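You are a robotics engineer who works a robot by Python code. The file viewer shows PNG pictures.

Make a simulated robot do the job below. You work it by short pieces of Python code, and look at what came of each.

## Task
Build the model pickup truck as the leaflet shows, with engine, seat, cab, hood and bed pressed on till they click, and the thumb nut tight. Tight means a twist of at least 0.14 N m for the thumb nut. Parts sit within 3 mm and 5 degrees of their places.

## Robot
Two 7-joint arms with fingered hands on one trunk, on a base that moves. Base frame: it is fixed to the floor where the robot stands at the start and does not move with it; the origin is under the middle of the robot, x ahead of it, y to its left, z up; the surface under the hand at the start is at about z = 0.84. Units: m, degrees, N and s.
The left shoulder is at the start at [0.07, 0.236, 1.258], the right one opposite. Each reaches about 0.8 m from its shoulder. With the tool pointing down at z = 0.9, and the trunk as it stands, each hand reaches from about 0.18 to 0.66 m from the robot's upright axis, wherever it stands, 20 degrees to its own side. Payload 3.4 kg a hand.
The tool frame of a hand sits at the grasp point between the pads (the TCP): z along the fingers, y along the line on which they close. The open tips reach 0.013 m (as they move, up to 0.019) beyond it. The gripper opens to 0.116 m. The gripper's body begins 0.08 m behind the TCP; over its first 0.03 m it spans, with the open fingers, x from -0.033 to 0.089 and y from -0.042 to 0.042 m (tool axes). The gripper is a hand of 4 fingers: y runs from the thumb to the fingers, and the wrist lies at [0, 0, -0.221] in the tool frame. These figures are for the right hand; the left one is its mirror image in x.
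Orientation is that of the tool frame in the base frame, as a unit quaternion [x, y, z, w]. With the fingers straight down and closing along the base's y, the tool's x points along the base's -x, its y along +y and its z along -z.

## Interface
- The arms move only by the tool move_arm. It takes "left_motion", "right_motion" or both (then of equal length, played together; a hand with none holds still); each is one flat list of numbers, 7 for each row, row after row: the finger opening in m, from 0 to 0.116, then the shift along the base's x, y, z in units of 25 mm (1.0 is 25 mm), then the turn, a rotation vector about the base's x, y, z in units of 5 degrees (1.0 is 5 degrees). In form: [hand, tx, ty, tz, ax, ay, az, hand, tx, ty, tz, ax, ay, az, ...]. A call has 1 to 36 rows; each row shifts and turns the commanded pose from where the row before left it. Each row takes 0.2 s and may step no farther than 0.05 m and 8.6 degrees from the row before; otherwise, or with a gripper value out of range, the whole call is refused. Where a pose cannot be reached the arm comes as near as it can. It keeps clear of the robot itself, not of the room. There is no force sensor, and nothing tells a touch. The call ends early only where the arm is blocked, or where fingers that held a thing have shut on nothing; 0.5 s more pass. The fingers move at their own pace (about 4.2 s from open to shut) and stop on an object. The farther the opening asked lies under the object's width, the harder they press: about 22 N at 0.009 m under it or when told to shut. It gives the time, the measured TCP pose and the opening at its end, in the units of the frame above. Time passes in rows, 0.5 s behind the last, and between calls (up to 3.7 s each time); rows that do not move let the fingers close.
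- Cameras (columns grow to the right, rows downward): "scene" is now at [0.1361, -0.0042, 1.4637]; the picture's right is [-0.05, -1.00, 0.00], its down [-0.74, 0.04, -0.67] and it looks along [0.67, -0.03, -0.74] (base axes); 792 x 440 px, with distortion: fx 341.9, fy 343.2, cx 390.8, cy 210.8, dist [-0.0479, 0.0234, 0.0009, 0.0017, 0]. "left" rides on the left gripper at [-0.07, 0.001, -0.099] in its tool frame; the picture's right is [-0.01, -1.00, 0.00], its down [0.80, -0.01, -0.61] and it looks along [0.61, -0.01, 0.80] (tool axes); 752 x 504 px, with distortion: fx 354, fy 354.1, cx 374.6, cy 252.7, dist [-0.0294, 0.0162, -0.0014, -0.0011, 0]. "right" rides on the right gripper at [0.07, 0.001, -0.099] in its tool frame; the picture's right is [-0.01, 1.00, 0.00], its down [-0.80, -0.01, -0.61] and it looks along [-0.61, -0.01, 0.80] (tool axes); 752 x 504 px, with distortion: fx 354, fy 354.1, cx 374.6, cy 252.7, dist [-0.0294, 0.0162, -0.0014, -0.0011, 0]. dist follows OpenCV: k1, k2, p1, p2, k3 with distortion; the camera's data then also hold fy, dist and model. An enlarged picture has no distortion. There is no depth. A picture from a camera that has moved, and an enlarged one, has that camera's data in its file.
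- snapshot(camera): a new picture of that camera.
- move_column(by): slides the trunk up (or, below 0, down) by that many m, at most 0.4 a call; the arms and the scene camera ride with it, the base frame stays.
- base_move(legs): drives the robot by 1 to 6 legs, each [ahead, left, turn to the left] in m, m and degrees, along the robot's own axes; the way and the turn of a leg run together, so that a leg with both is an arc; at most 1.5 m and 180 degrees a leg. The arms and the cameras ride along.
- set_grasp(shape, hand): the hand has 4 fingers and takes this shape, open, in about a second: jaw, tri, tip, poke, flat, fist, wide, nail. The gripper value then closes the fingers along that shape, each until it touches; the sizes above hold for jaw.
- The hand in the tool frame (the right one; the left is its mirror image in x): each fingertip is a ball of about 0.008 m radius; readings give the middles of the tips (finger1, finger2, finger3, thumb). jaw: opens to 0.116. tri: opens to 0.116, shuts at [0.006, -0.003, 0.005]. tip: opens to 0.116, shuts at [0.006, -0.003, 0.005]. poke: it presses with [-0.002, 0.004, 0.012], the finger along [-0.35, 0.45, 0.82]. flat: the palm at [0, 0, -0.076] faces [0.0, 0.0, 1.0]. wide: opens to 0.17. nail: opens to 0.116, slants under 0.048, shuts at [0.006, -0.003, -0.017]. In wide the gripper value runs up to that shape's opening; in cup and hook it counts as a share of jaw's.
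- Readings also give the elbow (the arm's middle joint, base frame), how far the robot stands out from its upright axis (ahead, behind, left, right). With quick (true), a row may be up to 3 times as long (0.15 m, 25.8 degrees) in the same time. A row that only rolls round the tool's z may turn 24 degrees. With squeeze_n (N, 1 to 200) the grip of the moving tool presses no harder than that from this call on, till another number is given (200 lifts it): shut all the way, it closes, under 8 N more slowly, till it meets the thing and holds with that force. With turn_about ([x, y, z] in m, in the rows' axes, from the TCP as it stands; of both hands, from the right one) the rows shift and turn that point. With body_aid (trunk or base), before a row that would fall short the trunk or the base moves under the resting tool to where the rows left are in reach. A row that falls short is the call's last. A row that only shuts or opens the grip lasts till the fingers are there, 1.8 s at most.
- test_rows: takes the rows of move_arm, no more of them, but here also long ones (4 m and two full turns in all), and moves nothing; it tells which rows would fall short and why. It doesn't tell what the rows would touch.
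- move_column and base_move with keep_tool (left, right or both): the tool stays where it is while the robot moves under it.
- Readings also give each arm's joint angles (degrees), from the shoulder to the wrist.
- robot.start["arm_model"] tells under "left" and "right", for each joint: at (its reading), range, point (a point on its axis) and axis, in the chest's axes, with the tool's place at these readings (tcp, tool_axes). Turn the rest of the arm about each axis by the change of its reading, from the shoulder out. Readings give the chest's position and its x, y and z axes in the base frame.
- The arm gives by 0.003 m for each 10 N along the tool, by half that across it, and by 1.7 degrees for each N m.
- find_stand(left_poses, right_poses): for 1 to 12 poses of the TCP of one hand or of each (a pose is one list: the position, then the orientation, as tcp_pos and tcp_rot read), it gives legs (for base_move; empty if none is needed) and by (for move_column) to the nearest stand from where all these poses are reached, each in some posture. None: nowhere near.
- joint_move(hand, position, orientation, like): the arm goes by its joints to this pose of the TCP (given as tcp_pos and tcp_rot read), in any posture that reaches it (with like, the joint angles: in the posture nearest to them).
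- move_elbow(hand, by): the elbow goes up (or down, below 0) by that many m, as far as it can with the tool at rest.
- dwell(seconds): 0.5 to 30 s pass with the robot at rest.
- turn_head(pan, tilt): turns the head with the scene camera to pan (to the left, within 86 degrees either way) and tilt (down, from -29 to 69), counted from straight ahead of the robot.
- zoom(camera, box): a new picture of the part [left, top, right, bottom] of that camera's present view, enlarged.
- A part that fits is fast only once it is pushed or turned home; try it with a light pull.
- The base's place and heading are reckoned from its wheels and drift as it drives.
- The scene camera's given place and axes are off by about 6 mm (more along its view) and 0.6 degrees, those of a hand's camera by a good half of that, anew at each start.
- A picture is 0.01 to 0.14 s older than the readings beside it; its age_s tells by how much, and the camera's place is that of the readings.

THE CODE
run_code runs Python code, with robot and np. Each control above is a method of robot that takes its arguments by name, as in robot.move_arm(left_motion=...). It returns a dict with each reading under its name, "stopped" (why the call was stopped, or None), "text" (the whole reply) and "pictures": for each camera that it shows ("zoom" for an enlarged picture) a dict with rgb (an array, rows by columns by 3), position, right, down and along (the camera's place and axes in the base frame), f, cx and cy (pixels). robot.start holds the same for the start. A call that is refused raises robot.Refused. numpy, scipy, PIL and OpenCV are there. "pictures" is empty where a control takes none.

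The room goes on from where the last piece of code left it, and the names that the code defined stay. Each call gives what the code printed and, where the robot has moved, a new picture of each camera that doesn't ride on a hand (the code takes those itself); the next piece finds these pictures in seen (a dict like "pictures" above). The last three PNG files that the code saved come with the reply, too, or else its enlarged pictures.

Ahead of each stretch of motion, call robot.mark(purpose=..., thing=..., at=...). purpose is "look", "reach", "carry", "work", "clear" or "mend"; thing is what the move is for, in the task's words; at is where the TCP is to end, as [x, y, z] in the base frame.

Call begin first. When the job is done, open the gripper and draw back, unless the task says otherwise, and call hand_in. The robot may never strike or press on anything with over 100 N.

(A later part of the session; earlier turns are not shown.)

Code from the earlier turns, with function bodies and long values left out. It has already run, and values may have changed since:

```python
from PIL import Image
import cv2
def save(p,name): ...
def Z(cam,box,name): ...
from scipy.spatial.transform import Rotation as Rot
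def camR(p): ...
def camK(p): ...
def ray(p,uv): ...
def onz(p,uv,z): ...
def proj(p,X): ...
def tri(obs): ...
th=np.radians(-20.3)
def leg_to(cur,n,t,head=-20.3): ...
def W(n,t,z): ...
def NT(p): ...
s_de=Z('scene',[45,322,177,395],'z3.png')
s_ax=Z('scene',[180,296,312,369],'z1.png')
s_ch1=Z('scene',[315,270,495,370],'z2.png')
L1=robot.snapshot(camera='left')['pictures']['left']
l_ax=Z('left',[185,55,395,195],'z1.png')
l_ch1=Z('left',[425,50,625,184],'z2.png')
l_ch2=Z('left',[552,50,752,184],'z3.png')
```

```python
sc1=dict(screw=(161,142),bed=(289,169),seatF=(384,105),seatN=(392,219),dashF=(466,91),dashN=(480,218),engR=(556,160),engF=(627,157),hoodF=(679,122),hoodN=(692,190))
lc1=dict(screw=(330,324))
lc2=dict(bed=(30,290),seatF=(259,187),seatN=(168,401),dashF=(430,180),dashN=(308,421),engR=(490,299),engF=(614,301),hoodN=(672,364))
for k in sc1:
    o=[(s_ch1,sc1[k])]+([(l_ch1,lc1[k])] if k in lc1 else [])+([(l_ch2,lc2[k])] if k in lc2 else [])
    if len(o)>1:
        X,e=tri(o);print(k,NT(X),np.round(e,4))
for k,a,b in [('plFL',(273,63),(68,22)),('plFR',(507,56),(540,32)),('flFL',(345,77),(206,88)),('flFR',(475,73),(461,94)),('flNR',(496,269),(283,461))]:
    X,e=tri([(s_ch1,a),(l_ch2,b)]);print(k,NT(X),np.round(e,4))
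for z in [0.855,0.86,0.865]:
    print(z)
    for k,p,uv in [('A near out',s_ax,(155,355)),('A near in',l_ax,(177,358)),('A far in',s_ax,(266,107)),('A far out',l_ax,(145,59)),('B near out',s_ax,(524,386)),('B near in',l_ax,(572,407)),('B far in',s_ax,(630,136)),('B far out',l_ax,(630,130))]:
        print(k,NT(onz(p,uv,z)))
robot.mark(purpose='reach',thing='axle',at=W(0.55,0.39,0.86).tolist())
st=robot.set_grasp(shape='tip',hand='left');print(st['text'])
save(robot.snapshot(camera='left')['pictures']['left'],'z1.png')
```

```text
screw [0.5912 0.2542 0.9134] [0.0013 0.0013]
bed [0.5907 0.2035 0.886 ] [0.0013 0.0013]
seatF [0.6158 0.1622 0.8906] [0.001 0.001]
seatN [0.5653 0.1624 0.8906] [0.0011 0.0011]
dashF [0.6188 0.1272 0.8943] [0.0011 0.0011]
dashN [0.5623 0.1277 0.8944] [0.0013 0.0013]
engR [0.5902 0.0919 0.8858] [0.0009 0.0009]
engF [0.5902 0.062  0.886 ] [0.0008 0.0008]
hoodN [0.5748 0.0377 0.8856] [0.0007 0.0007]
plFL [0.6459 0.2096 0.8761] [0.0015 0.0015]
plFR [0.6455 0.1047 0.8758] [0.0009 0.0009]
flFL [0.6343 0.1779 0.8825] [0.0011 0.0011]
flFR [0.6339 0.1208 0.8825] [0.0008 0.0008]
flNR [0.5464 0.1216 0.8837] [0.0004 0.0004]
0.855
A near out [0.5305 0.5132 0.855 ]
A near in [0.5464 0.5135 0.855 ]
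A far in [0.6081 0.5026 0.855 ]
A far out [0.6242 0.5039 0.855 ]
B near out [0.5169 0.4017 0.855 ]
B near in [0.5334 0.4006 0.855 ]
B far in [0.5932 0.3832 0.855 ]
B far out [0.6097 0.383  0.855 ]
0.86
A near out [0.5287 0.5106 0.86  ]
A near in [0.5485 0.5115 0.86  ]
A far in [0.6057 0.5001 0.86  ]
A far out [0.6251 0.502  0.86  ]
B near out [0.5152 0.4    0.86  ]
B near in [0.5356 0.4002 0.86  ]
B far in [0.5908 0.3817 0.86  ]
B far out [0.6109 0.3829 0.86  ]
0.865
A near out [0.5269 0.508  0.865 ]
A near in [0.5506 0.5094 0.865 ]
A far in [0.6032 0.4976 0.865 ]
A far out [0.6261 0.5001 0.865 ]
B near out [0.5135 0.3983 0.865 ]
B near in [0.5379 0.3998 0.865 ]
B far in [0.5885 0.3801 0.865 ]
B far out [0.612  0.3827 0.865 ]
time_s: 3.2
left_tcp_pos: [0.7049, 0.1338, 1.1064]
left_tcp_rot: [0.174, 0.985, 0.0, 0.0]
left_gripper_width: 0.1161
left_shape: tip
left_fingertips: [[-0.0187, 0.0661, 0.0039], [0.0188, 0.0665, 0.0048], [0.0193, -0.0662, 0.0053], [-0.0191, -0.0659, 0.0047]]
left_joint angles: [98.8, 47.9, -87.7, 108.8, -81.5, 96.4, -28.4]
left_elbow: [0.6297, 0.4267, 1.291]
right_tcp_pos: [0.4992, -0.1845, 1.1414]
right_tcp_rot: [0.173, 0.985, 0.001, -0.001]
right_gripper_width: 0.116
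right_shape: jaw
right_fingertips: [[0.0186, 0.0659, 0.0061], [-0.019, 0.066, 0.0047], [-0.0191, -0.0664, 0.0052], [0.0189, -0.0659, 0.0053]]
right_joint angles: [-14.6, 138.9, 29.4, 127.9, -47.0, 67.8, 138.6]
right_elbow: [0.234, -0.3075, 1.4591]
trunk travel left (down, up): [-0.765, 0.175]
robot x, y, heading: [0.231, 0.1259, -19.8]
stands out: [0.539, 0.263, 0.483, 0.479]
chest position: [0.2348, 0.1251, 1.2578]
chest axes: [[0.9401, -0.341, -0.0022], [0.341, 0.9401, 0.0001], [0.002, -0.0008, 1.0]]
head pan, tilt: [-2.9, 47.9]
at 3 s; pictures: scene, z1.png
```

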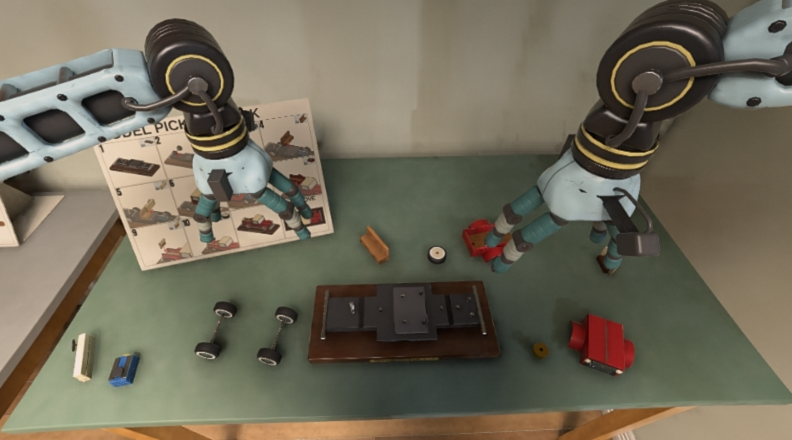

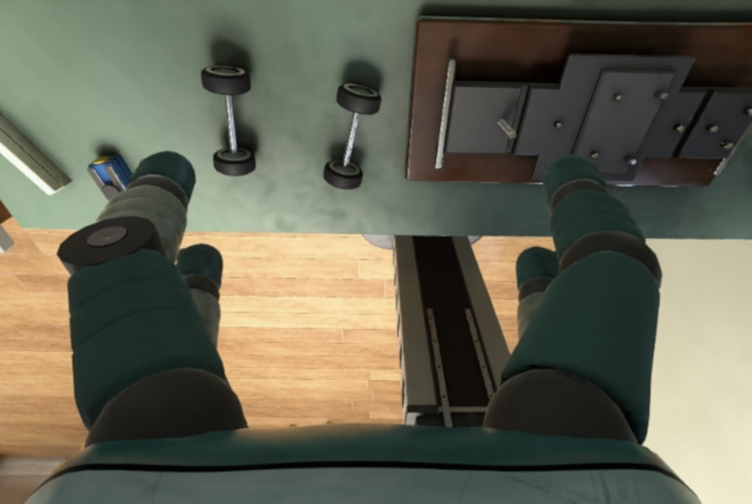

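```python
from scipy.spatial.transform import Slerp
RT=Rot.from_euler('z',th).as_matrix()   # table frame -> base frame
def toT(p): return RT.T@np.array(p,float)
def toB(p): return RT@np.array(p,float)
def pose(h,s=None):
    s=s or st
    return toT(s[h+'_tcp_pos']), RT.T@Rot.from_quat(s[h+'_tcp_rot']).as_matrix()
def ori(h,az,lean=0,roll=0):
    a=np.radians(az);l=np.radians(lean);c=np.array([np.cos(a),np.sin(a),0]);up=np.array([0,0,1.])
    z=-up*np.cos(l)-c*np.sin(l); cx=c*np.cos(l)-up*np.sin(l)
    x=cx if h=='right' else -cx
    R=np.array([x,np.cross(z,x),z]).T
    return Rot.from_rotvec(c*np.radians(roll)).as_matrix()@R
CMD={h:list(pose(h))+[0.116] for h in ['left','right']}
CAL={c:np.zeros(6) for c in ['scene','left','right']}
PICS={}
def T(p,cam):
    q=dict(p)
    for k in ['position','right','down','along']: q[k]=toT(p[k])
    q['cam']=cam;q['nomR']=camR(q);q['nomp']=q['position'].copy();q['time']=st['time_s']
    q['st']={k:v for k,v in st.items() if k not in('pictures','text')}
    q['cmd']={h:[np.copy(x) for x in CMD[h]] for h in CMD}
    return cal(q)
def cal(q,d=None):
    d=CAL[q['cam']] if d is None else d
    q=dict(q);R=q['nomR']@Rot.from_rotvec(d[:3]).as_matrix()
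    q['position']=q['nomp']+q['nomR']@d[3:];q['right'],q['down'],q['along']=R.T
    return q
def snap(cam,key,fn=None):
    p=T(robot.snapshot(camera=cam)['pictures'][cam],cam);PICS[key]=p
    if fn: save(p,fn)
    return p
def zoomb(cam,box,key,fn=None):
    p=T(robot.zoom(camera=cam,box=[float(b) for b in box])['pictures']['zoom'],cam);PICS[key]=p
    if fn: save(p,fn)
    return p
def zoomat(cam,X,k,key,fn=None):
    f=T(robot.snapshot(camera=cam)['pictures'][cam],cam);H,Wd=f['rgb'].shape[:2]
    u,v=proj(f,X)[0];w,h=Wd/k,H/k
    l=min(max(u-w/2,0),Wd-w);t=min(max(v-h/2,0),H-h)
    return zoomb(cam,[round(l),round(t),round(l+w),round(t+h)],key,fn)
def path(h,wps,v=0.04,w=8.0,rnd=0.04,nmin=1,ease=True,N=None):
    p0,R0,g0=CMD[h]
    P=[p0];Rs=[R0];G=[g0]
    for p,R,g in wps:
        P.append(P[-1] if p is None else np.array(p,float));Rs.append(Rs[-1] if R is None else R);G.append(G[-1] if g is None else g)
    P=np.array(P);RR=Rot.from_matrix(np.array(Rs))
    c=[max(np.linalg.norm(P[i+1]-P[i])/v,np.degrees((RR[i+1]*RR[i].inv()).magnitude())/w,1e-3) for i in range(len(P)-1)]
    s=np.r_[0,np.cumsum(c)];sl=Slerp(s,RR)
    lin=lambda x:np.array([np.interp(x,s,P[:,k]) for k in range(3)])
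    def pos(x):
        for i in range(1,len(P)-1):
            la=np.linalg.norm(P[i]-P[i-1]);lb=np.linalg.norm(P[i+1]-P[i])
            if min(la,lb)<1e-5: continue
            r=min(rnd,la/2,lb/2);a=s[i]-c[i-1]*r/la;b=s[i]+c[i]*r/lb
            if a<x<b:
                u=(x-a)/(b-a);return (1-u)**2*lin(a)+2*u*(1-u)*P[i]+u*u*lin(b)
        return lin(x)
    n=N or max(nmin,int(np.ceil(s[-1]+(1.4 if ease and s[-1]>1 else 0))))
    while True:
        wt=np.ones(n)
        if ease and n>=3: wt[0]=0.5;wt[-1]=0.35
        if ease and n>=5: wt[-2]=0.75
        xs=np.minimum(np.cumsum(wt)/wt.sum()*s[-1],s[-1]);rows=[];pp,Rp=p0,Rot.from_matrix(R0);ok=True
        for x in xs:
            p=pos(x);R=sl(x);d=toB(p-pp);r=toB((R*Rp.inv()).as_rotvec(degrees=True))
            ok&=np.linalg.norm(d)<0.0495 and np.linalg.norm(r)<max(8.55,w*1.02)
            rows.append([float(np.clip(np.interp(x,s,G),0,GMAX[h])),*(d/0.025),*(r/5)]);pp,Rp=p,R
        if ok: break
        n+=1
    return np.array(rows),[P[-1],Rs[-1],G[-1]]
GMAX=dict(left=0.116,right=0.116)
def rep(h):
    p,R=pose(h);e=Rot.from_matrix(R@CMD[h][1].T).as_rotvec(degrees=True)
    print(f"t={st['time_s']} {h} pos",p,'err mm',np.round((p-CMD[h][0])*1e3,1),'rot err',np.round(e,2),'grip',st[h+'_gripper_width'],'stopped',st['stopped'])
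def go(h,wps,hold=0,kw=None,**k):
    global st
    rows,end=path(h,wps,**k)
    if hold: rows=np.vstack([rows]+[[end[2],0,0,0,0,0,0]]*hold)
    st=robot.move_arm(**{h+'_motion':[float(x) for x in rows.ravel()]},**(kw or {}))
    CMD[h]=end;rep(h)
    if st['stopped'] or 'short' in st['text']: print(st['text'])
def test(h,wps,**k):
    rows,end=path(h,wps,**k)
    r=robot.test_rows(**{h+'_motion':[float(x) for x in rows.ravel()]});print(len(rows),r['text'])
def mark(purpose,thing,p): robot.mark(purpose=purpose,thing=thing,at=[float(x) for x in toB(p)])
PIN=dict(left=np.array([-0.019,0,0.005]),right=np.array([0.019,0,0.005]))
for k,p,c in [('s_ch1',s_ch1,'scene'),('s_ax',s_ax,'scene'),('s_de',s_de,'scene')]: PICS[k]=T(p,c)
zoomb('left',[425,50,625,184],'l_ch1');zoomb('left',[552,50,752,184],'l_ch2');zoomb('left',[0,100,180,220],'l_de');zoomb('scene',[315,270,495,370],'s_ch1')
snap('right','R1','z1.png');zoomat('right',[0.59,0.13,0.885],3,'r_ch1','z2.png');save(PICS['l_de'],'z3.png')
Rg=ori('left',90-13.3,20);pg=np.array([0.5633,0.392,0.859])-Rg@PIN['left']
test('left',[(pg+[0,0,0.05],Rg,0.112),(pg,None,None)])
```

```text
13 every row is in reach
left fingertips at the last pose, as now bent (base frame): [[0.609, 0.209, 0.859], [0.59, 0.179, 0.872], [0.7, 0.106, 0.872], [0.719, 0.136, 0.859]]
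at 3 s; pictures: scene, z1.png, z2.png, z3.png
```

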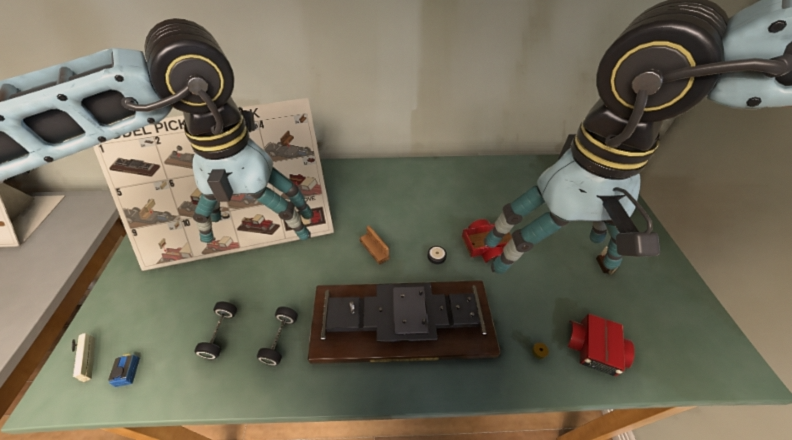

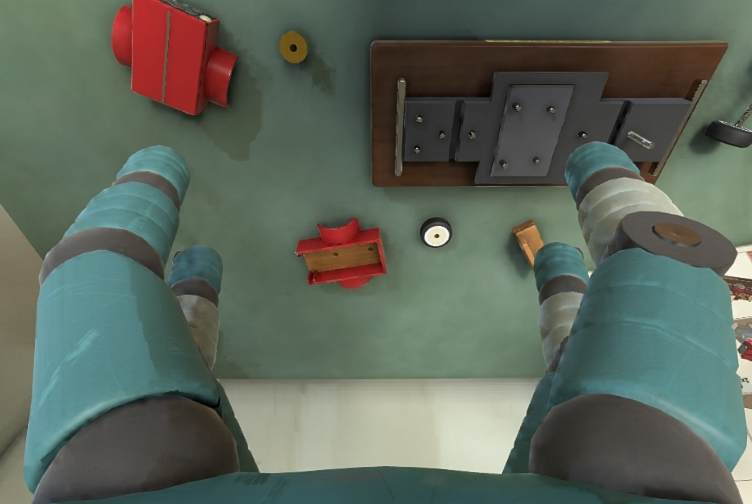

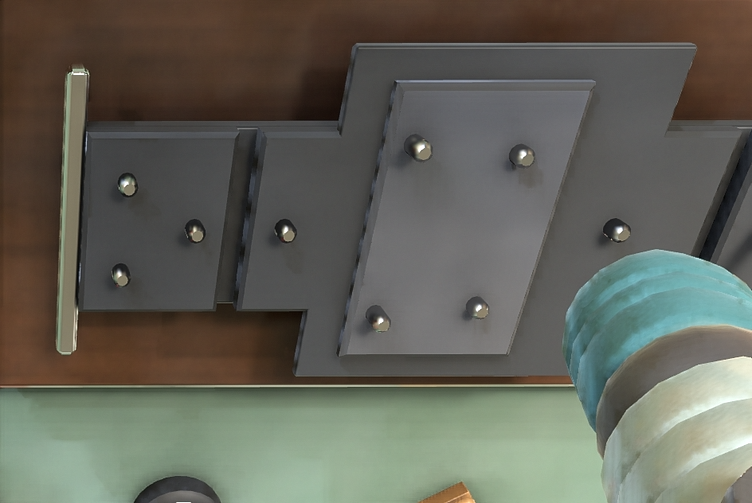

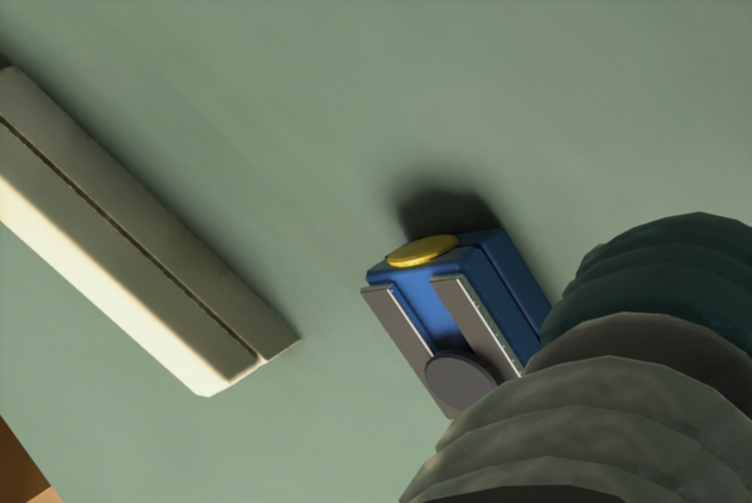

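```python
zoomat('right',[0.75,-0.04,0.86],3.5,'r_bed1');zoomat('right',[0.52,-0.14,0.87],3,'r_hood1')
mark('reach','axle',pg)
st=robot.move_column(by=-0.09)
for h in CMD: CMD[h][0]=CMD[h][0]+[0,0,-0.09]; rep(h)
zoomat('scene',[0.59,0.16,0.885],3.8,'s_ch2');zoomat('right',[0.59,0.13,0.885],2.3,'r_ch2');snap('left','L2')
go('left',[(pg+[0,0,0.045],Rg,0.110)])
print(st['left_fingertips'],st['left_joint angles'])
snap('left','L3','z1.png');save(PICS['r_ch2'],'z2.png');save(PICS['s_ch2'],'z3.png')
```

```text
t=5.0 left pos [0.6158 0.3693 1.0167] err mm [ 1.1 -0.8  0.3] rot err [0. 0. 0.] grip 0.1161 stopped None
t=5.0 right pos [ 0.5327 -0.0009  1.0527] err mm [ 0.5 -1.1  1.3] rot err [ 0.02 -0.11 -0.  ] grip 0.116 stopped None
t=8.5 left pos [0.559  0.3772 0.9154] err mm [-0.6  0.9  0.2] rot err [-0.08  0.1   0.1 ] grip 0.1102 stopped None
[[-0.0191, 0.0623, 0.0053], [0.019, 0.0629, 0.0044], [0.0193, -0.0638, 0.0051], [-0.0188, -0.0637, 0.0043]] [86.4, 67.1, -94.0, 120.8, -79.1, 71.8, 37.2]
at 8 s; pictures: scene, z1.png, z2.png, z3.png
```

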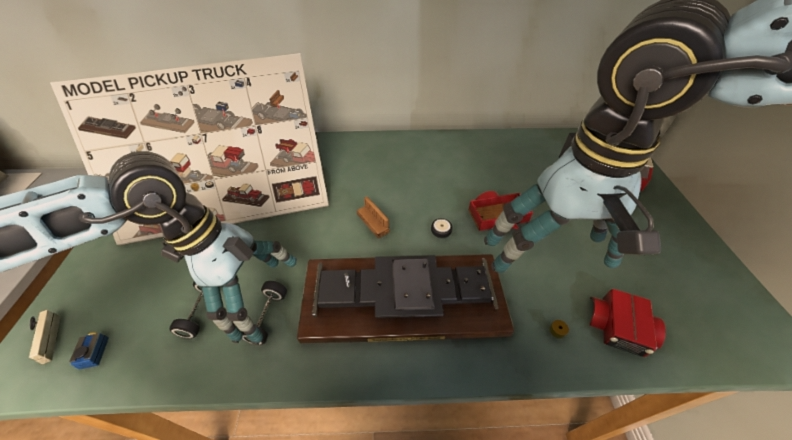

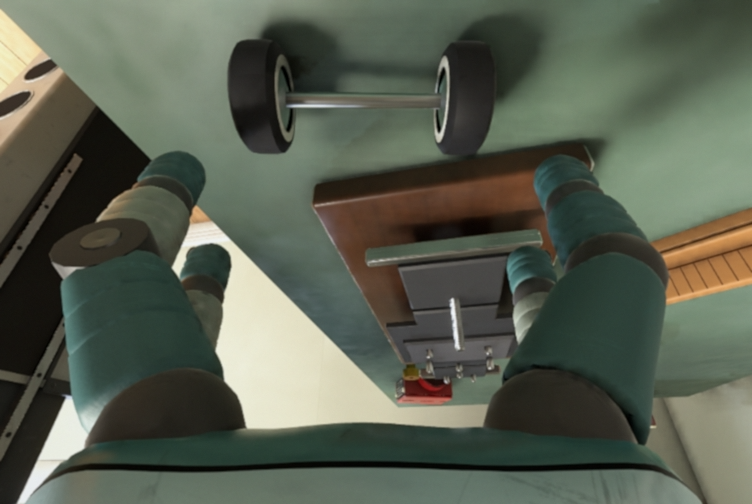

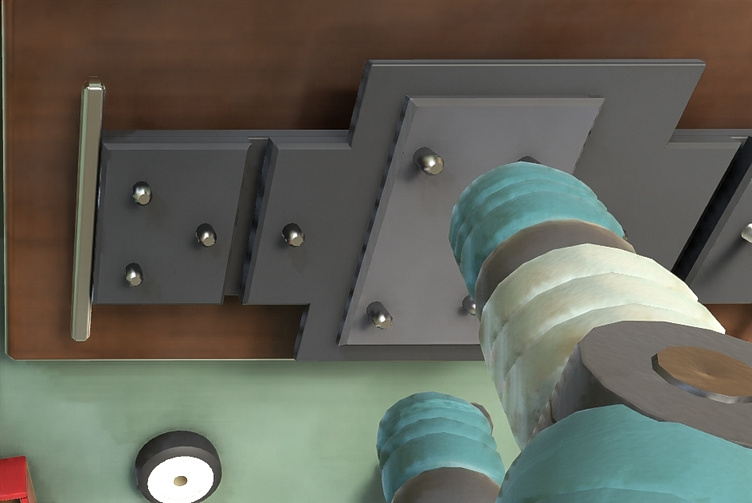

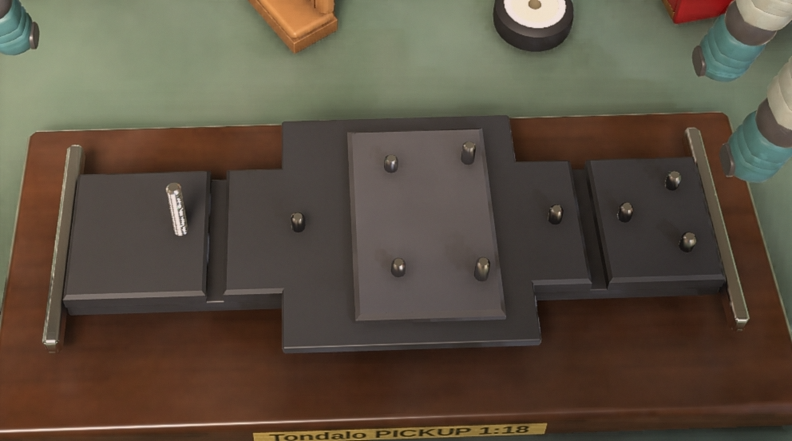

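```python
zoomb('left',[355,225,585,390],'l_ch3','z1.png')
zoomb('left',[215,15,515,216],'l_ax3','z2.png')
zoomb('scene',[185,68,317,141],'leaf34','z3.png')
zoomb('scene',[200,135,332,208],'leaf78')
```

```text
at 8 s; pictures: z1.png, z2.png, z3.png
```

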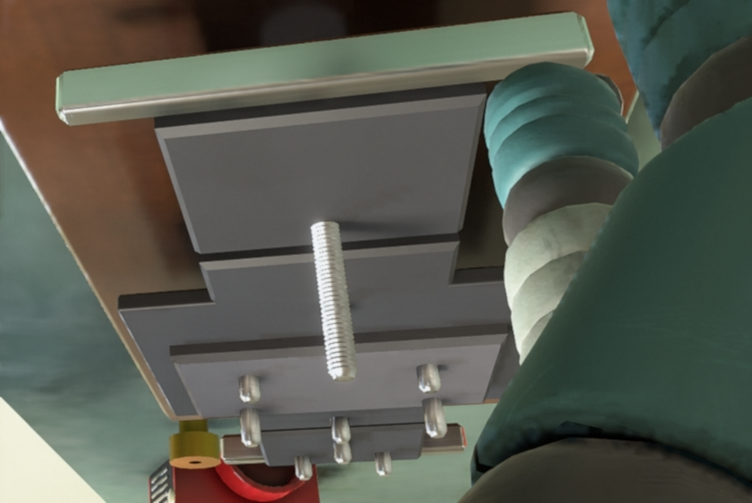

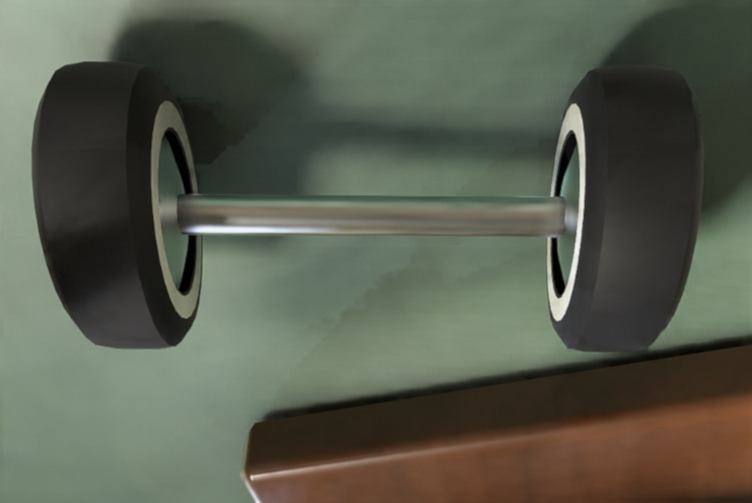

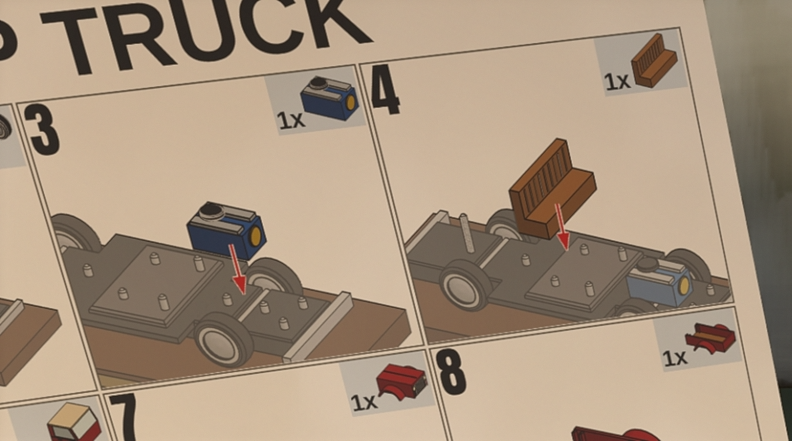

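```python
from scipy.optimize import least_squares
PICS['s_ch1']=T(s_ch1,'scene');PICS['l_ch1']=T(l_ch1,'left');PICS['l_ch2']=T(l_ch2,'left')
for k in ['s_ch1','l_ch1','l_ch2']: PICS[k]['time']=2.3
OBS={}
OBS['s_ch1']=dict(sc1,plFL=(273,63),plFR=(507,56),flFL=(345,77),flFR=(475,73),flNR=(496,269),flNL=(352,273),plNL=(274,308),plNR=(537,299))
OBS['l_ch1']=dict(screw=(330,324),rsFL=(117,144),rsNL=(82,387))
OBS['l_ch2']=dict(lc2,plFL=(69,23),plFR=(540,32),flFL=(206,88),flFR=(461,94),flNR=(283,461))
OBS['r_ch1']=dict(hoodN=(127,190),hoodF=(121,281),engF=(196,236),engR=(289,236),dashN=(425,153),dashF=(382,326),seatN=(528,160),seatF=(481,314),bed=(623,235),flNR=(402,91),flNL=(589,90),flFL=(507,354),flFR=(346,355),plNR=(355,45),plNL=(696,45),plFR=(296,376))
OBS['r_ch2']=dict(hoodN=(142,199),hoodF=(133,281),engF=(209,240),engR=(297,240),dashN=(436,168),dashF=(386,323),flNR=(415,107),flNL=(598,106),flFR=(348,345),plNR=(371,63),plNL=(705,62),plFR=(298,360))
OBS['s_ch2']=dict(screw=(173,188),bed=(297,216),seatF=(391,158),seatN=(398,262),dashF=(470,146),dashN=(484,261),engR=(557,208),engF=(627,206),hoodF=(675,174),hoodN=(690,236),flFL=(353,133),flFR=(477,130),flNR=(500,311),flNL=(360,314),plFL=(283,122),plFR=(509,116),plNR=(540,339),plNL=(283,346),rsFL=(80,175),rsNL=(68,294))
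OBS['l_ch3']=dict(screw=(343,379),seatN=(250,401),seatF=(430,391),dashN=(251,446),dashF=(436,437),engR=(342,441),engF=(343,462),hoodN=(304,478),hoodF=(383,474),flNL=(175,363),flFL=(500,343),plNL=(119,309),rsNL=(163,138),rsFL=(477,104))
# chassis frame: a along table n (truck's left), b along table t (truck's rear); origin at the bed peg
MP0=dict(b_screw=.051,z_screw=.9134,z_peg=.886,b_seat=-.041,a_seat=.025,z_seat=.8906,b_dash=-.076,a_dash=.028,z_dash=.894,b_engR=-.1116,b_engF=-.1415,b_hood=-.166,a_hood=.015,a_pl=.055,b_plL=.006,b_plR=-.099,z_pl=.877,a_fl=.044,b_flL=-.025,b_flR=-.082,z_fl=.883,a_rs=.027,b_rs=.095,z_rs=.877)
def chmodel(m):
    d=dict(screw=(0,m['b_screw'],m['z_screw']),bed=(0,0,m['z_peg']),engR=(0,m['b_engR'],m['z_peg']),engF=(0,m['b_engF'],m['z_peg']))
    for s,g in [('N',-1),('F',1)]:
        d['seat'+s]=(g*m['a_seat'],m['b_seat'],m['z_seat']);d['dash'+s]=(g*m['a_dash'],m['b_dash'],m['z_dash']);d['hood'+s]=(g*m['a_hood'],m['b_hood'],m['z_peg'])
        d['rs'+s+'L']=(g*m['a_rs'],m['b_rs'],m['z_rs'])
        for e in 'LR':
            d['pl'+s+e]=(g*m['a_pl'],m['b_pl'+e],m['z_pl']);d['fl'+s+e]=(g*m['a_fl'],m['b_fl'+e],m['z_fl'])
    return {k:np.array(v) for k,v in d.items()}
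def Rz(d): return Rot.from_euler('z',d,degrees=True).as_matrix()
FREE={}
def bundle(verbose=True):
    global MP,CH,CHM,VIEW
    views=sorted({(PICS[k]['cam'],PICS[k]['time']) for k in OBS});names=list(MP0);fr=list(FREE)
    x0=np.r_[0.5907,0.2035,0,[MP0[k] for k in names],np.zeros(18+6*len(views)),np.array([FREE[k] for k in fr]).ravel()]
    i0=3+len(names);i1=i0+18+6*len(views);cams=['scene','left','right']
    sg=np.r_[[.0105]*3,.005,.005,.008,([.006]*3+[.003,.003,.004])*2,([.0013]*3+[.0006]*3)*len(views)]
    def res(x,out=False):
        M=chmodel(dict(zip(names,x[3:i0])));R=Rz(x[2]);r=[];o={}
        M={k:R@v+[x[0],x[1],0] for k,v in M.items()};M.update(zip(fr,x[i1:].reshape(-1,3)))
        for k,ob in OBS.items():
            p=PICS[k];ci=cams.index(p['cam']);vi=views.index((p['cam'],p['time']))
            q=cal(p,x[i0+6*ci:i0+6*ci+6]+x[i0+18+6*vi:i0+24+6*vi])
            e=proj(q,np.array([M[n] for n in ob]))-np.array(list(ob.values()));r.append(e.ravel()/1.2);o[k]=e
        if out: return o
        return np.r_[np.concatenate(r),x[i0:i1]/sg]
    s=least_squares(res,x0,x_scale=np.r_[.001,.001,.1,np.ones(len(x0)-3)*.001],loss='soft_l1',f_scale=2);x=s.x
    sd=np.sqrt(np.diag(np.linalg.pinv(s.jac.T@s.jac)))
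    MP=dict(zip(names,x[3:i0]));CH=x[:3].copy();CHM=chmodel(MP)
    for i,c in enumerate(cams): CAL[c]=x[i0+6*i:i0+6*i+6]
    VIEW={v:x[i0+18+6*i:i0+24+6*i] for i,v in enumerate(views)}
    FREE.update(zip(fr,x[i1:].reshape(-1,3)))
    for k in PICS: PICS[k]=cal(PICS[k],CAL[PICS[k]['cam']]+VIEW.get((PICS[k]['cam'],PICS[k]['time']),0))
    if verbose:
        print('chassis',CH,sd[:3]);print({k:round(v*1e3,1) for k,v in MP.items()},'sd z',sd[4])
        for i,c in enumerate(cams): print(c,np.degrees(CAL[c][:3]).round(2),(CAL[c][3:]*1e3).round(1),'sd',np.degrees(sd[i0+6*i:i0+6*i+3]).round(2),(sd[i0+6*i+3:i0+6*i+6]*1e3).round(1))
        for k,e in res(x,True).items(): print(k,'rms',np.sqrt((e**2).mean()).round(2),'max',list(OBS[k])[np.abs(e).max(1).argmax()],np.abs(e).max().round(1))
bundle()
def C(a,b,z): return Rz(CH[2])@np.array([a,b,z])+[CH[0],CH[1],0]
p=PICS['l_ax3']
for z in [.855,.857,.859]:
    print(z,onz(p,(178,214),z),onz(p,(566,217),z),onz(PICS['s_ax'],(630,136),z),onz(PICS['s_ax'],(524,386),z))
```

```text
chassis [ 0.5893  0.204  -0.2537] [0.0012 0.0013 0.218 ]
{'b_screw': np.float64(49.7), 'z_screw': np.float64(921.2), 'z_peg': np.float64(894.9), 'b_seat': np.float64(-40.8), 'a_seat': np.float64(24.9), 'z_seat': np.float64(899.2), 'b_dash': np.float64(-74.9), 'a_dash': np.float64(27.8), 'z_dash': np.float64(903.2), 'b_engR': np.float64(-109.7), 'b_engF': np.float64(-139.5), 'b_hood': np.float64(-163.4), 'a_hood': np.float64(14.9), 'a_pl': np.float64(54.1), 'b_plL': np.float64(6.5), 'b_plR': np.float64(-96.2), 'z_pl': np.float64(886.4), 'a_fl': np.float64(43.1), 'b_flL': np.float64(-24.7), 'b_flR': np.float64(-81.2), 'z_fl': np.float64(892.1), 'a_rs': np.float64(28.3), 'b_rs': np.float64(94.7), 'z_rs': np.float64(887.2)} sd z 0.002927417224729578
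scene [ 0.25 -0.33 -0.14] [ 1.4  0.6 -0.8] sd [0.25 0.24 0.21] [2.6 2.8 3.3]
left [-0.1   0.01  0.14] [ 3.   2.8 -1.6] sd [0.13 0.18 0.17] [1.2 2.3 2.2]
right [ 0.1  -0.12  0.34] [-1.   4.5 10.4] sd [0.21 0.22 0.21] [2.1 2.  2.9]
s_ch1 rms 0.61 max flNR 1.2
l_ch1 rms 0.69 max screw 1.0
l_ch2 rms 0.8 max flNR 2.9
r_ch1 rms 0.83 max plNR 2.2
r_ch2 rms 0.75 max hoodF 1.6
s_ch2 rms 0.79 max flNR 2.3
l_ch3 rms 0.75 max flNL 2.3
0.855 [0.5301 0.3939 0.855 ] [0.5929 0.3792 0.855 ] [0.5947 0.3855 0.855 ] [0.5179 0.4035 0.855 ]
0.857 [0.5309 0.3951 0.857 ] [0.5928 0.3806 0.857 ] [0.5938 0.3849 0.857 ] [0.5173 0.4028 0.857 ]
0.859 [0.5318 0.3963 0.859 ] [0.5926 0.3821 0.859 ] [0.5928 0.3843 0.859 ] [0.5166 0.4021 0.859 ]
at 8 s; pictures: none, as the robot has not moved
```

```python
def circ(p,X,r,nrm=None,n=60):
    if nrm is None:
        v=X-p['position'];D=np.linalg.norm(v);nrm=v/D;X=X-nrm*r*r/D;r=r*np.sqrt(1-r*r/D/D)
    nrm=np.array(nrm,float);nrm/=np.linalg.norm(nrm)
    a=np.cross(nrm,[0.3,0.5,0.81]);a/=np.linalg.norm(a);b=np.cross(nrm,a);t=np.linspace(0,2*np.pi,n)[:,None]
    return X+r*(np.cos(t)*a+np.sin(t)*b)
def draw(p,polys,fn=None,col=(255,255,0),im=None,sc=1.5,gamma=1):
    if im is None:
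        im=cv2.resize(p['rgb'],None,fx=sc,fy=sc,interpolation=cv2.INTER_CUBIC)
        if gamma!=1: im=(255*(im/255.)**gamma).astype(np.uint8)
    for P in polys:
        uv=(proj(p,np.array(P))+.5)*sc-.5
        if len(uv)==1: cv2.drawMarker(im,tuple(int(round(x)) for x in uv[0]),col,cv2.MARKER_CROSS,9,1)
        else: cv2.polylines(im,[np.round(np.clip(uv,-1e5,1e5)*16).astype(np.int32)],False,col,1,cv2.LINE_AA,4)
    if fn: Image.fromarray(im).save(fn)
    return im
for i,h in enumerate(['left','right']):
    ims=[]
    for j,b in enumerate([[70,135,290,283],[470,135,690,283]]):
        p=zoomb(h,b,f'tip_{h}{j}');P,R=pose(h);g=CMD[h][2]/2+.008
        tips=[P+R@np.array([x,y,.005]) for x in(-.019,.019) for y in(-g,g)]
        q=cal(p,np.zeros(6));im=draw(q,[circ(q,X,.008) for X in tips],sc=1);ims.append(draw(p,[circ(p,X,.008) for X in tips],col=(255,0,0),im=im,sc=1))
    Image.fromarray(np.hstack(ims)).save(f'z{i+1}.png')
    print(h,R.T@(p['nomp']-P),'\n',(R.T@p['nomR']).T)
```

```text
left [-0.0696 -0.0012 -0.0977] 
 [[-0.0087 -1.     -0.0003]
 [ 0.795  -0.0068 -0.6065]
 [ 0.6065 -0.0055  0.7951]]
right [ 0.0705  0.0021 -0.0999] 
 [[-0.0081  1.      0.0015]
 [-0.7938 -0.0055 -0.6082]
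 [-0.6082 -0.0061  0.7938]]
at 8 s; pictures: z1.png, z2.png
```

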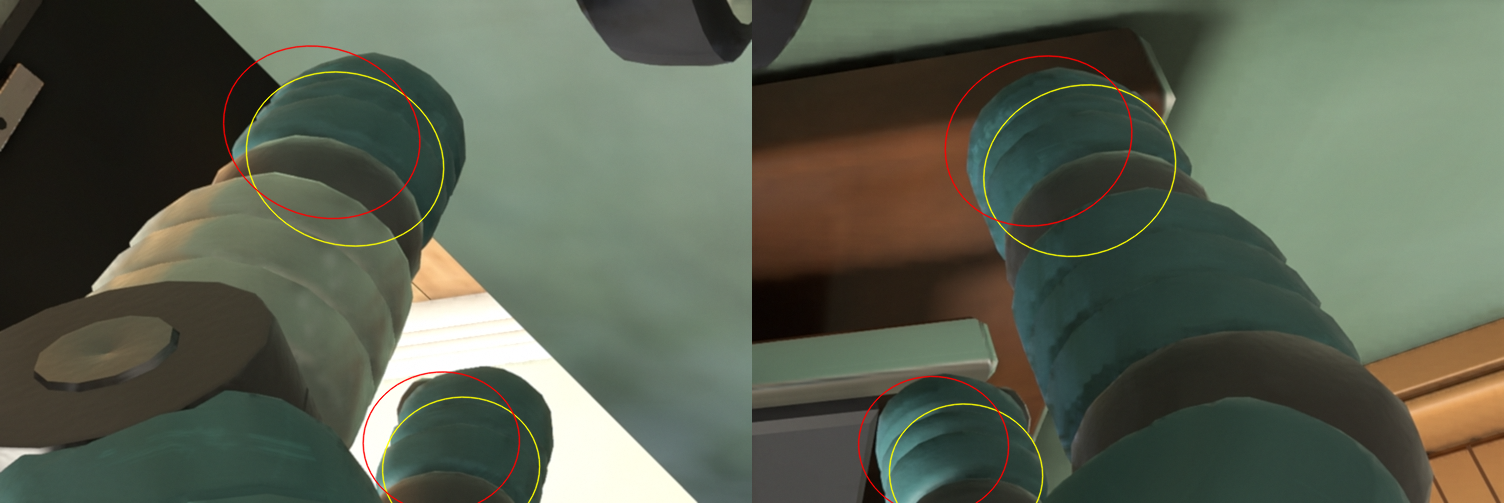

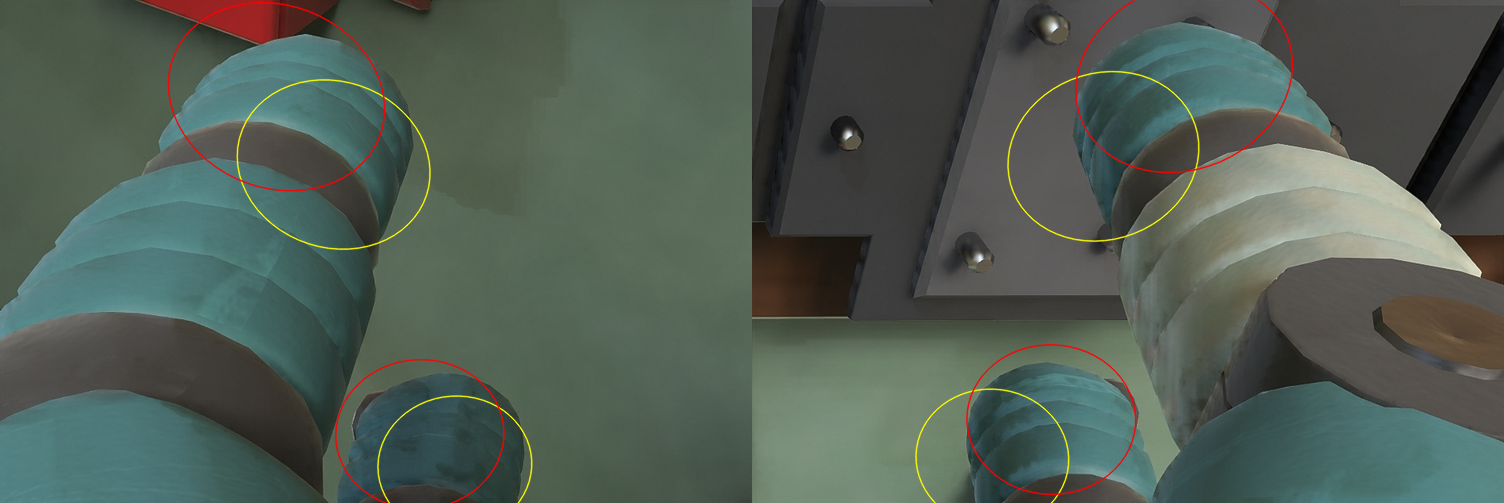

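```python
def mount(h):
    ps=[];Rs=[];seen_=set()
    for k,p in PICS.items():
        if p['cam']==h and p['time'] not in seen_ and p['time']>3:
            seen_.add(p['time']);P,R=pose(h,p['st']);ps.append(R.T@(p['nomp']-P));Rs.append(R.T@p['nomR'])
    print(np.array(ps));return Rot.from_matrix(np.array(Rs)).mean().as_matrix()
MNT=dict(left=(np.array([-.07,.001,-.099]),mount('left')),right=(np.array([.07,.001,-.099]),mount('right')))
def fuse(q):
    h=q['cam']
    if h=='scene': return q
    if 'rawp' not in q: q['rawp'],q['rawR']=q['nomp'],q['nomR']
    P,R=pose(h,q['st']);mp,mR=MNT[h];R2=q['rawR']@mR.T;P2=q['rawp']-R2@mp
    Pm=(P+P2)/2;Rm=Rot.from_matrix(np.array([R,R2])).mean().as_matrix()
    q['tp'],q['tR']=Pm,Rm;q['nomp']=Pm+Rm@mp;q['nomR']=Rm@mR
    return q
for k in PICS: PICS[k]=cal(fuse(PICS[k]))
_T0=T
def T(p,cam): return cal(fuse(_T0(p,cam)))
TIPS={'tip_left0':[[(465,145),(460,110),(430,70),(375,53),(340,57)],[(552,425),(535,385),(500,367),(465,369)]],
'tip_left1':[[(215,165),(223,125),(258,82),(308,67),(348,72)],[(124,430),(138,395),(188,374),(223,378)]],
'tip_right0':[[(413,130),(405,90),(365,48),(305,34),(260,43)],[(524,430),(505,392),(465,374),(425,376)]],
'tip_right1':[[(322,130),(331,85),(368,40),(423,23),(468,30)],[(215,420),(233,382),(283,363),(323,366)]]}
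def toolcam(p,d=None):
    q=dict(p);q['nomp'],q['nomR']=MNT[p['cam']];return cal(q,d)
def tipres(dl,dr,rv,zv):
    r=[]
    for k,(near,far) in TIPS.items():
        p=PICS[k];h=p['cam'];q=toolcam(p,dl if h=='left' else dr);g=float(p['cmd'][h][2])/2+.008
        sx=-1 if h=='left' else 1; sy=(-1 if k[-1]=='0' else 1)*sx
        for pts,x in [(near,.019*sx),(far,-.019*sx)]:
            X=np.array([x,sy*g,zv])
            for uv in pts:
                o,v=ray(q,uv);r.append(np.linalg.norm(np.cross(X-o,v))-rv)
    return np.array(r)
sg=np.array([.006]*3+[.003,.003,.005])
s=least_squares(lambda x:np.r_[tipres(x[:6],x[6:12],x[12],x[13])/.0003,x[:6]/sg,x[6:12]/sg,(x[13]-.005)/.002],np.r_[np.zeros(12),.009,.005],x_scale=.001)
print(np.degrees(s.x[:3]),s.x[3:6]*1e3,np.degrees(s.x[6:9]),s.x[9:]*1e3,np.abs(s.fun[:36]).max());print(np.sqrt(np.diag(np.linalg.inv(s.jac.T@s.jac)))*1e3)
```

```text
[[-0.0716  0.0009 -0.0972]
 [-0.0702  0.0014 -0.0993]
 [-0.0696 -0.0012 -0.0977]]
[[ 0.0703  0.0002 -0.0989]
 [ 0.0713  0.0022 -0.0995]
 [ 0.0705  0.0021 -0.0999]]
[-0.3355  0.1963  0.0782] [ 1.3368  2.0222 -3.5083] [-0.3096  0.0615  0.1055] [-1.5315  2.3448  5.9811  7.4597  5.8654] 1.224494668110495
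[4.8176 4.7866 1.701  0.7662 1.1541 1.3165 4.7634 4.709  1.6677 0.7375
 1.1298 1.3112 0.1529 1.6292]
at 8 s; pictures: none, as the robot has not moved
```

```python
def bundle(verbose=True):
    global MP,CH,CHM,VIEW
    views=sorted({(PICS[k]['cam'],PICS[k]['time']) for k in OBS});names=list(MP0);fr=list(FREE)
    x0=np.r_[0.5907,0.2035,0,[MP0[k] for k in names],np.zeros(18+6*len(views)),np.array([FREE[k] for k in fr]).ravel(),.0075,.006]
    i0=3+len(names);i1=i0+18+6*len(views);cams=['scene','left','right']
    sg=np.r_[[.0105]*3,.005,.005,.008,([.005]*3+[.003,.003,.005])*2,([.0013]*3+[.0006]*3)*len(views)]
    def res(x,out=False):
        M=chmodel(dict(zip(names,x[3:i0])));R=Rz(x[2]);r=[];o={}
        M={k:R@v+[x[0],x[1],0] for k,v in M.items()};M.update(zip(fr,x[i1:-2].reshape(-1,3)))
        for k,ob in OBS.items():
            p=PICS[k];ci=cams.index(p['cam']);vi=views.index((p['cam'],p['time']))
            q=cal(p,x[i0+6*ci:i0+6*ci+6]+x[i0+18+6*vi:i0+24+6*vi])
            e=proj(q,np.array([M[n] for n in ob]))-np.array(list(ob.values()));r.append(e.ravel()/1.2);o[k]=e
        if out: return o
        return np.r_[np.concatenate(r),x[i0:i1]/sg,tipres(x[i0+6:i0+12],x[i0+12:i0+18],x[-2],x[-1])/.0005,(x[-1]+x[-2]-.0135)/.0015]
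    s=least_squares(res,x0,x_scale=np.r_[.001,.001,.1,np.ones(len(x0)-3)*.001],loss='soft_l1',f_scale=2);x=s.x
    sd=np.sqrt(np.diag(np.linalg.pinv(s.jac.T@s.jac)))
    MP=dict(zip(names,x[3:i0]));CH=x[:3].copy();CHM=chmodel(MP)
    for i,c in enumerate(cams): CAL[c]=x[i0+6*i:i0+6*i+6]
    VIEW={v:x[i0+18+6*i:i0+24+6*i] for i,v in enumerate(views)}
    FREE.update(zip(fr,x[i1:-2].reshape(-1,3)))
    for k in PICS: PICS[k]=cal(PICS[k],CAL[PICS[k]['cam']]+VIEW.get((PICS[k]['cam'],PICS[k]['time']),0))
    if verbose:
        print('chassis',CH,sd[:3],'tips',x[-2:]);print({k:round(float(v)*1e3,1) for k,v in MP.items()},'sd z',sd[4])
        for i,c in enumerate(cams): print(c,np.degrees(CAL[c][:3]).round(2),(CAL[c][3:]*1e3).round(1),'sd',np.degrees(sd[i0+6*i:i0+6*i+3]).round(2),(sd[i0+6*i+3:i0+6*i+6]*1e3).round(1))
        for k,e in res(x,True).items(): print(k,'rms',np.sqrt((e**2).mean()).round(2),'max',list(OBS[k])[np.abs(e).max(1).argmax()],np.abs(e).max().round(1),'view',(VIEW[(PICS[k]['cam'],PICS[k]['time'])]*1e3).round(1))
PICS['s_ax']['time']=PICS['s_de']['time']=2.3
PICS['l_ax']=_T0(l_ax,'left');PICS['l_ax']['time']=2.3
for k,p in [('l_ch1',l_ch1),('l_ch2',l_ch2)]: PICS[k]=_T0(p,'left');PICS[k]['time']=2.3
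OBS['l_ax3']=dict(Bni=(178,214),Bfi=(566,217));OBS['s_ax']=dict(Bfi=(629,138));OBS['l_ax']=dict(Bni=(573,404))
FREE.update(Bni=np.array([.53,.397,.86]),Bfi=np.array([.59,.384,.86]))
bundle();print(FREE)
z=FREE['Bni'][2];print(onz(PICS['s_ax'],(524,386),z),onz(PICS['l_ax'],(630,130),z))
```

```text
chassis [ 0.5879  0.2043 -0.1832] [0.0005 0.0005 0.1012] tips [0.0074 0.0061]
{'b_screw': 49.9, 'z_screw': 921.6, 'z_peg': 895.5, 'b_seat': -41.0, 'a_seat': 25.1, 'z_seat': 899.7, 'b_dash': -75.2, 'a_dash': 28.0, 'z_dash': 903.8, 'b_engR': -110.2, 'b_engF': -140.2, 'b_hood': -164.1, 'a_hood': 15.0, 'a_pl': 54.5, 'b_plL': 6.5, 'b_plR': -96.6, 'z_pl': 886.8, 'a_fl': 43.4, 'b_flL': -24.8, 'b_flR': -81.5, 'z_fl': 892.5, 'a_rs': 28.6, 'b_rs': 95.2, 'z_rs': 887.3} sd z 0.0013162929813835776
scene [ 0.46 -0.27 -0.2 ] [ 0.5  2.8 -4.8] sd [0.24 0.22 0.14] [2.4 2.6 1.6]
left [-0.23  0.01  0.09] [ 1.9  2.2 -3.3] sd [0.11 0.11 0.09] [0.4 0.9 1.1]
right [-0.13 -0.22  0.2 ] [-0.9  2.7  6.2] sd [0.17 0.16 0.1 ] [0.5 0.9 1.1]
s_ch1 rms 0.65 max plNL 1.4 view [-0.1  0.3  0.5  0.1  0.2 -0.1]
l_ch1 rms 0.87 max rsNL 1.3 view [-1.3 -0.3  0.6  0.   1.9  0. ]
l_ch2 rms 0.89 max flNR 3.5 view [-1.3 -0.3  0.6  0.   1.9  0. ]
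r_ch1 rms 0.83 max plNR 2.2 view [-0.3 -0.3  0.3 -0.   0.3  0.3]
r_ch2 rms 0.82 max plFR 1.7 view [-0.1 -0.2  0.5 -0.   0.3  0.2]
s_ch2 rms 0.82 max flNR 2.3 view [ 0.3 -0.4 -0.6 -0.1 -0.1  0.1]
l_ch3 rms 0.72 max flNL 2.5 view [ 0.7  0.3 -0.3  0.1 -0.6  0.2]
l_ax3 rms 0.52 max Bfi 0.7 view [ 0.7  0.3 -0.3  0.1 -0.6  0.2]
s_ax rms 1.05 max Bfi 1.4 view [-0.1  0.3  0.5  0.1  0.2 -0.1]
l_ax rms 1.1 max Bni 1.6 view [-1.3 -0.3  0.6  0.   1.9  0. ]
{'Bni': array([0.53  , 0.3983, 0.8592]), 'Bfi': array([0.5909, 0.3847, 0.86  ])}
[0.5148 0.4027 0.8592] [0.6064 0.3808 0.8592]
at 8 s; pictures: none, as the robot has not moved
```

```python
def toC(X): return Rz(CH[2]).T@(X-np.array([CH[0],CH[1],0]))
for k,pts in [('l_ch1',[(358,149),(403,151),(299,388),(337,391)]),('r_ch2',[(243,152),(278,152),(221,301),(247,302)]),('s_ch2',[(205,172),(229,171),(203,291),(227,290),(568,162),(594,161),(585,278),(612,277)])]:
    print(k,[ (toC(onz(PICS[k],uv,.887))[:2]*1e3).round(1) for uv in pts])
Rg=ori('left',90-12.8,20);pg=np.array([0.5605,0.3915,0.8605])-Rg@PIN['left']
mark('reach','axle',pg)
go('left',[(pg,Rg,0.106)],v=0.02)
go('left',[(None,None,0.086)])
print(st['left_fingertips'])
snap('left','L4','z1.png');zoomat('scene',pg,4,'tmp','z2.png')
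```

```text
l_ch1 [array([28.4, 40. ]), array([28.2, 29.6]), array([-28.3,  39.5]), array([-28.9,  29.6])]
r_ch2 [array([ -27.4, -131.2]), array([ -27.4, -119.7]), array([  28.1, -130. ]), array([  28.6, -120.3])]
s_ch2 [array([28.8, 40.9]), array([29. , 30.3]), array([-28.6,  39.5]), array([-28.5,  29.6]), array([  28.5, -120.5]), array([  28.6, -132.1]), array([ -28.2, -119. ]), array([ -28.1, -130.3])]
t=9.7 left pos [0.5568 0.3761 0.8707] err mm [-0.1  0.4 -1. ] rot err [-0.06  0.36  0.18] grip 0.1071 stopped None
t=11.5 left pos [0.5567 0.3764 0.8706] err mm [-0.2  0.7 -1.1] rot err [-0.06  0.36  0.18] grip 0.0823 stopped None
[[-0.0193, 0.053, 0.005], [0.0197, 0.0362, 0.0057], [0.0185, -0.0375, 0.0059], [-0.0185, -0.0534, 0.0053]]
at 12 s; pictures: scene, z1.png, z2.png
```

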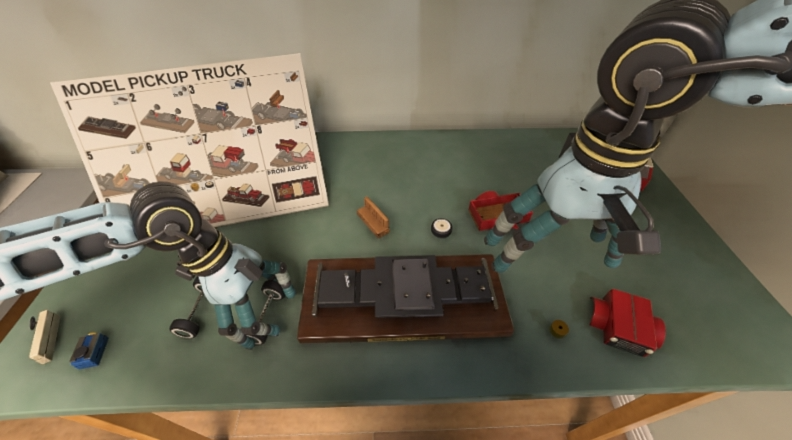

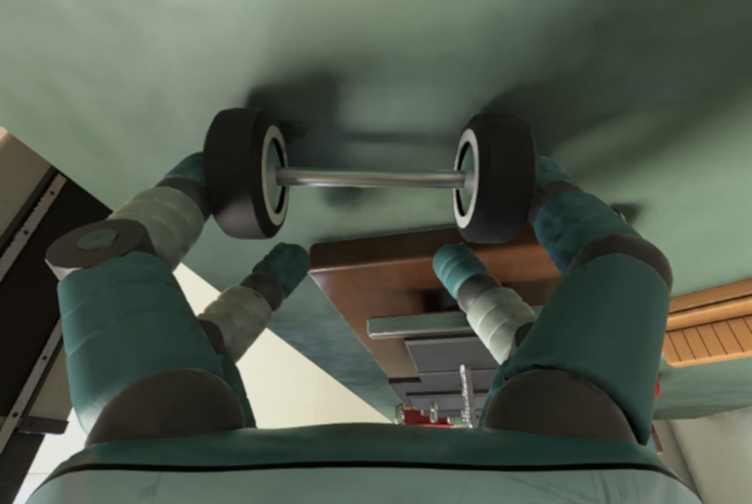

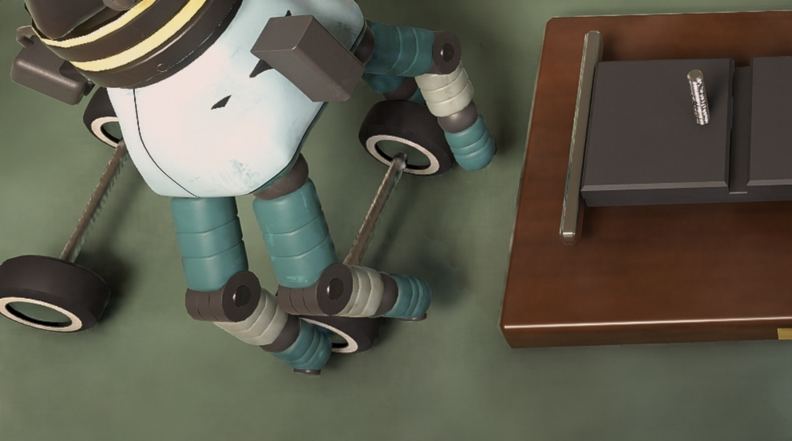

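```python
Rp=ori('left',90+CH[2],28);pp=C(0,0.035,0.883)-Rp@PIN['left']
mark('carry','axle',pp)
go('left',[(pg+[0,-0.005,0.082],None,None),(pp+[0,0,0.062],Rp,None),(pp+[0,0,0.028],None,None)],v=0.03,rnd=0.03)
zoomb('left',[170,20,570,288],'L5','z1.png');zoomat('scene',C(0,.02,.9),5,'S5','z2.png');snap('right','R5','z3.png')
```

```text
t=14.3 left pos [0.587  0.2265 0.9245] err mm [-1.   1.6  0.2] rot err [-0.01 -0.15  0.03] grip 0.0865 stopped None
at 14 s; pictures: scene, z1.png, z2.png, z3.png
```

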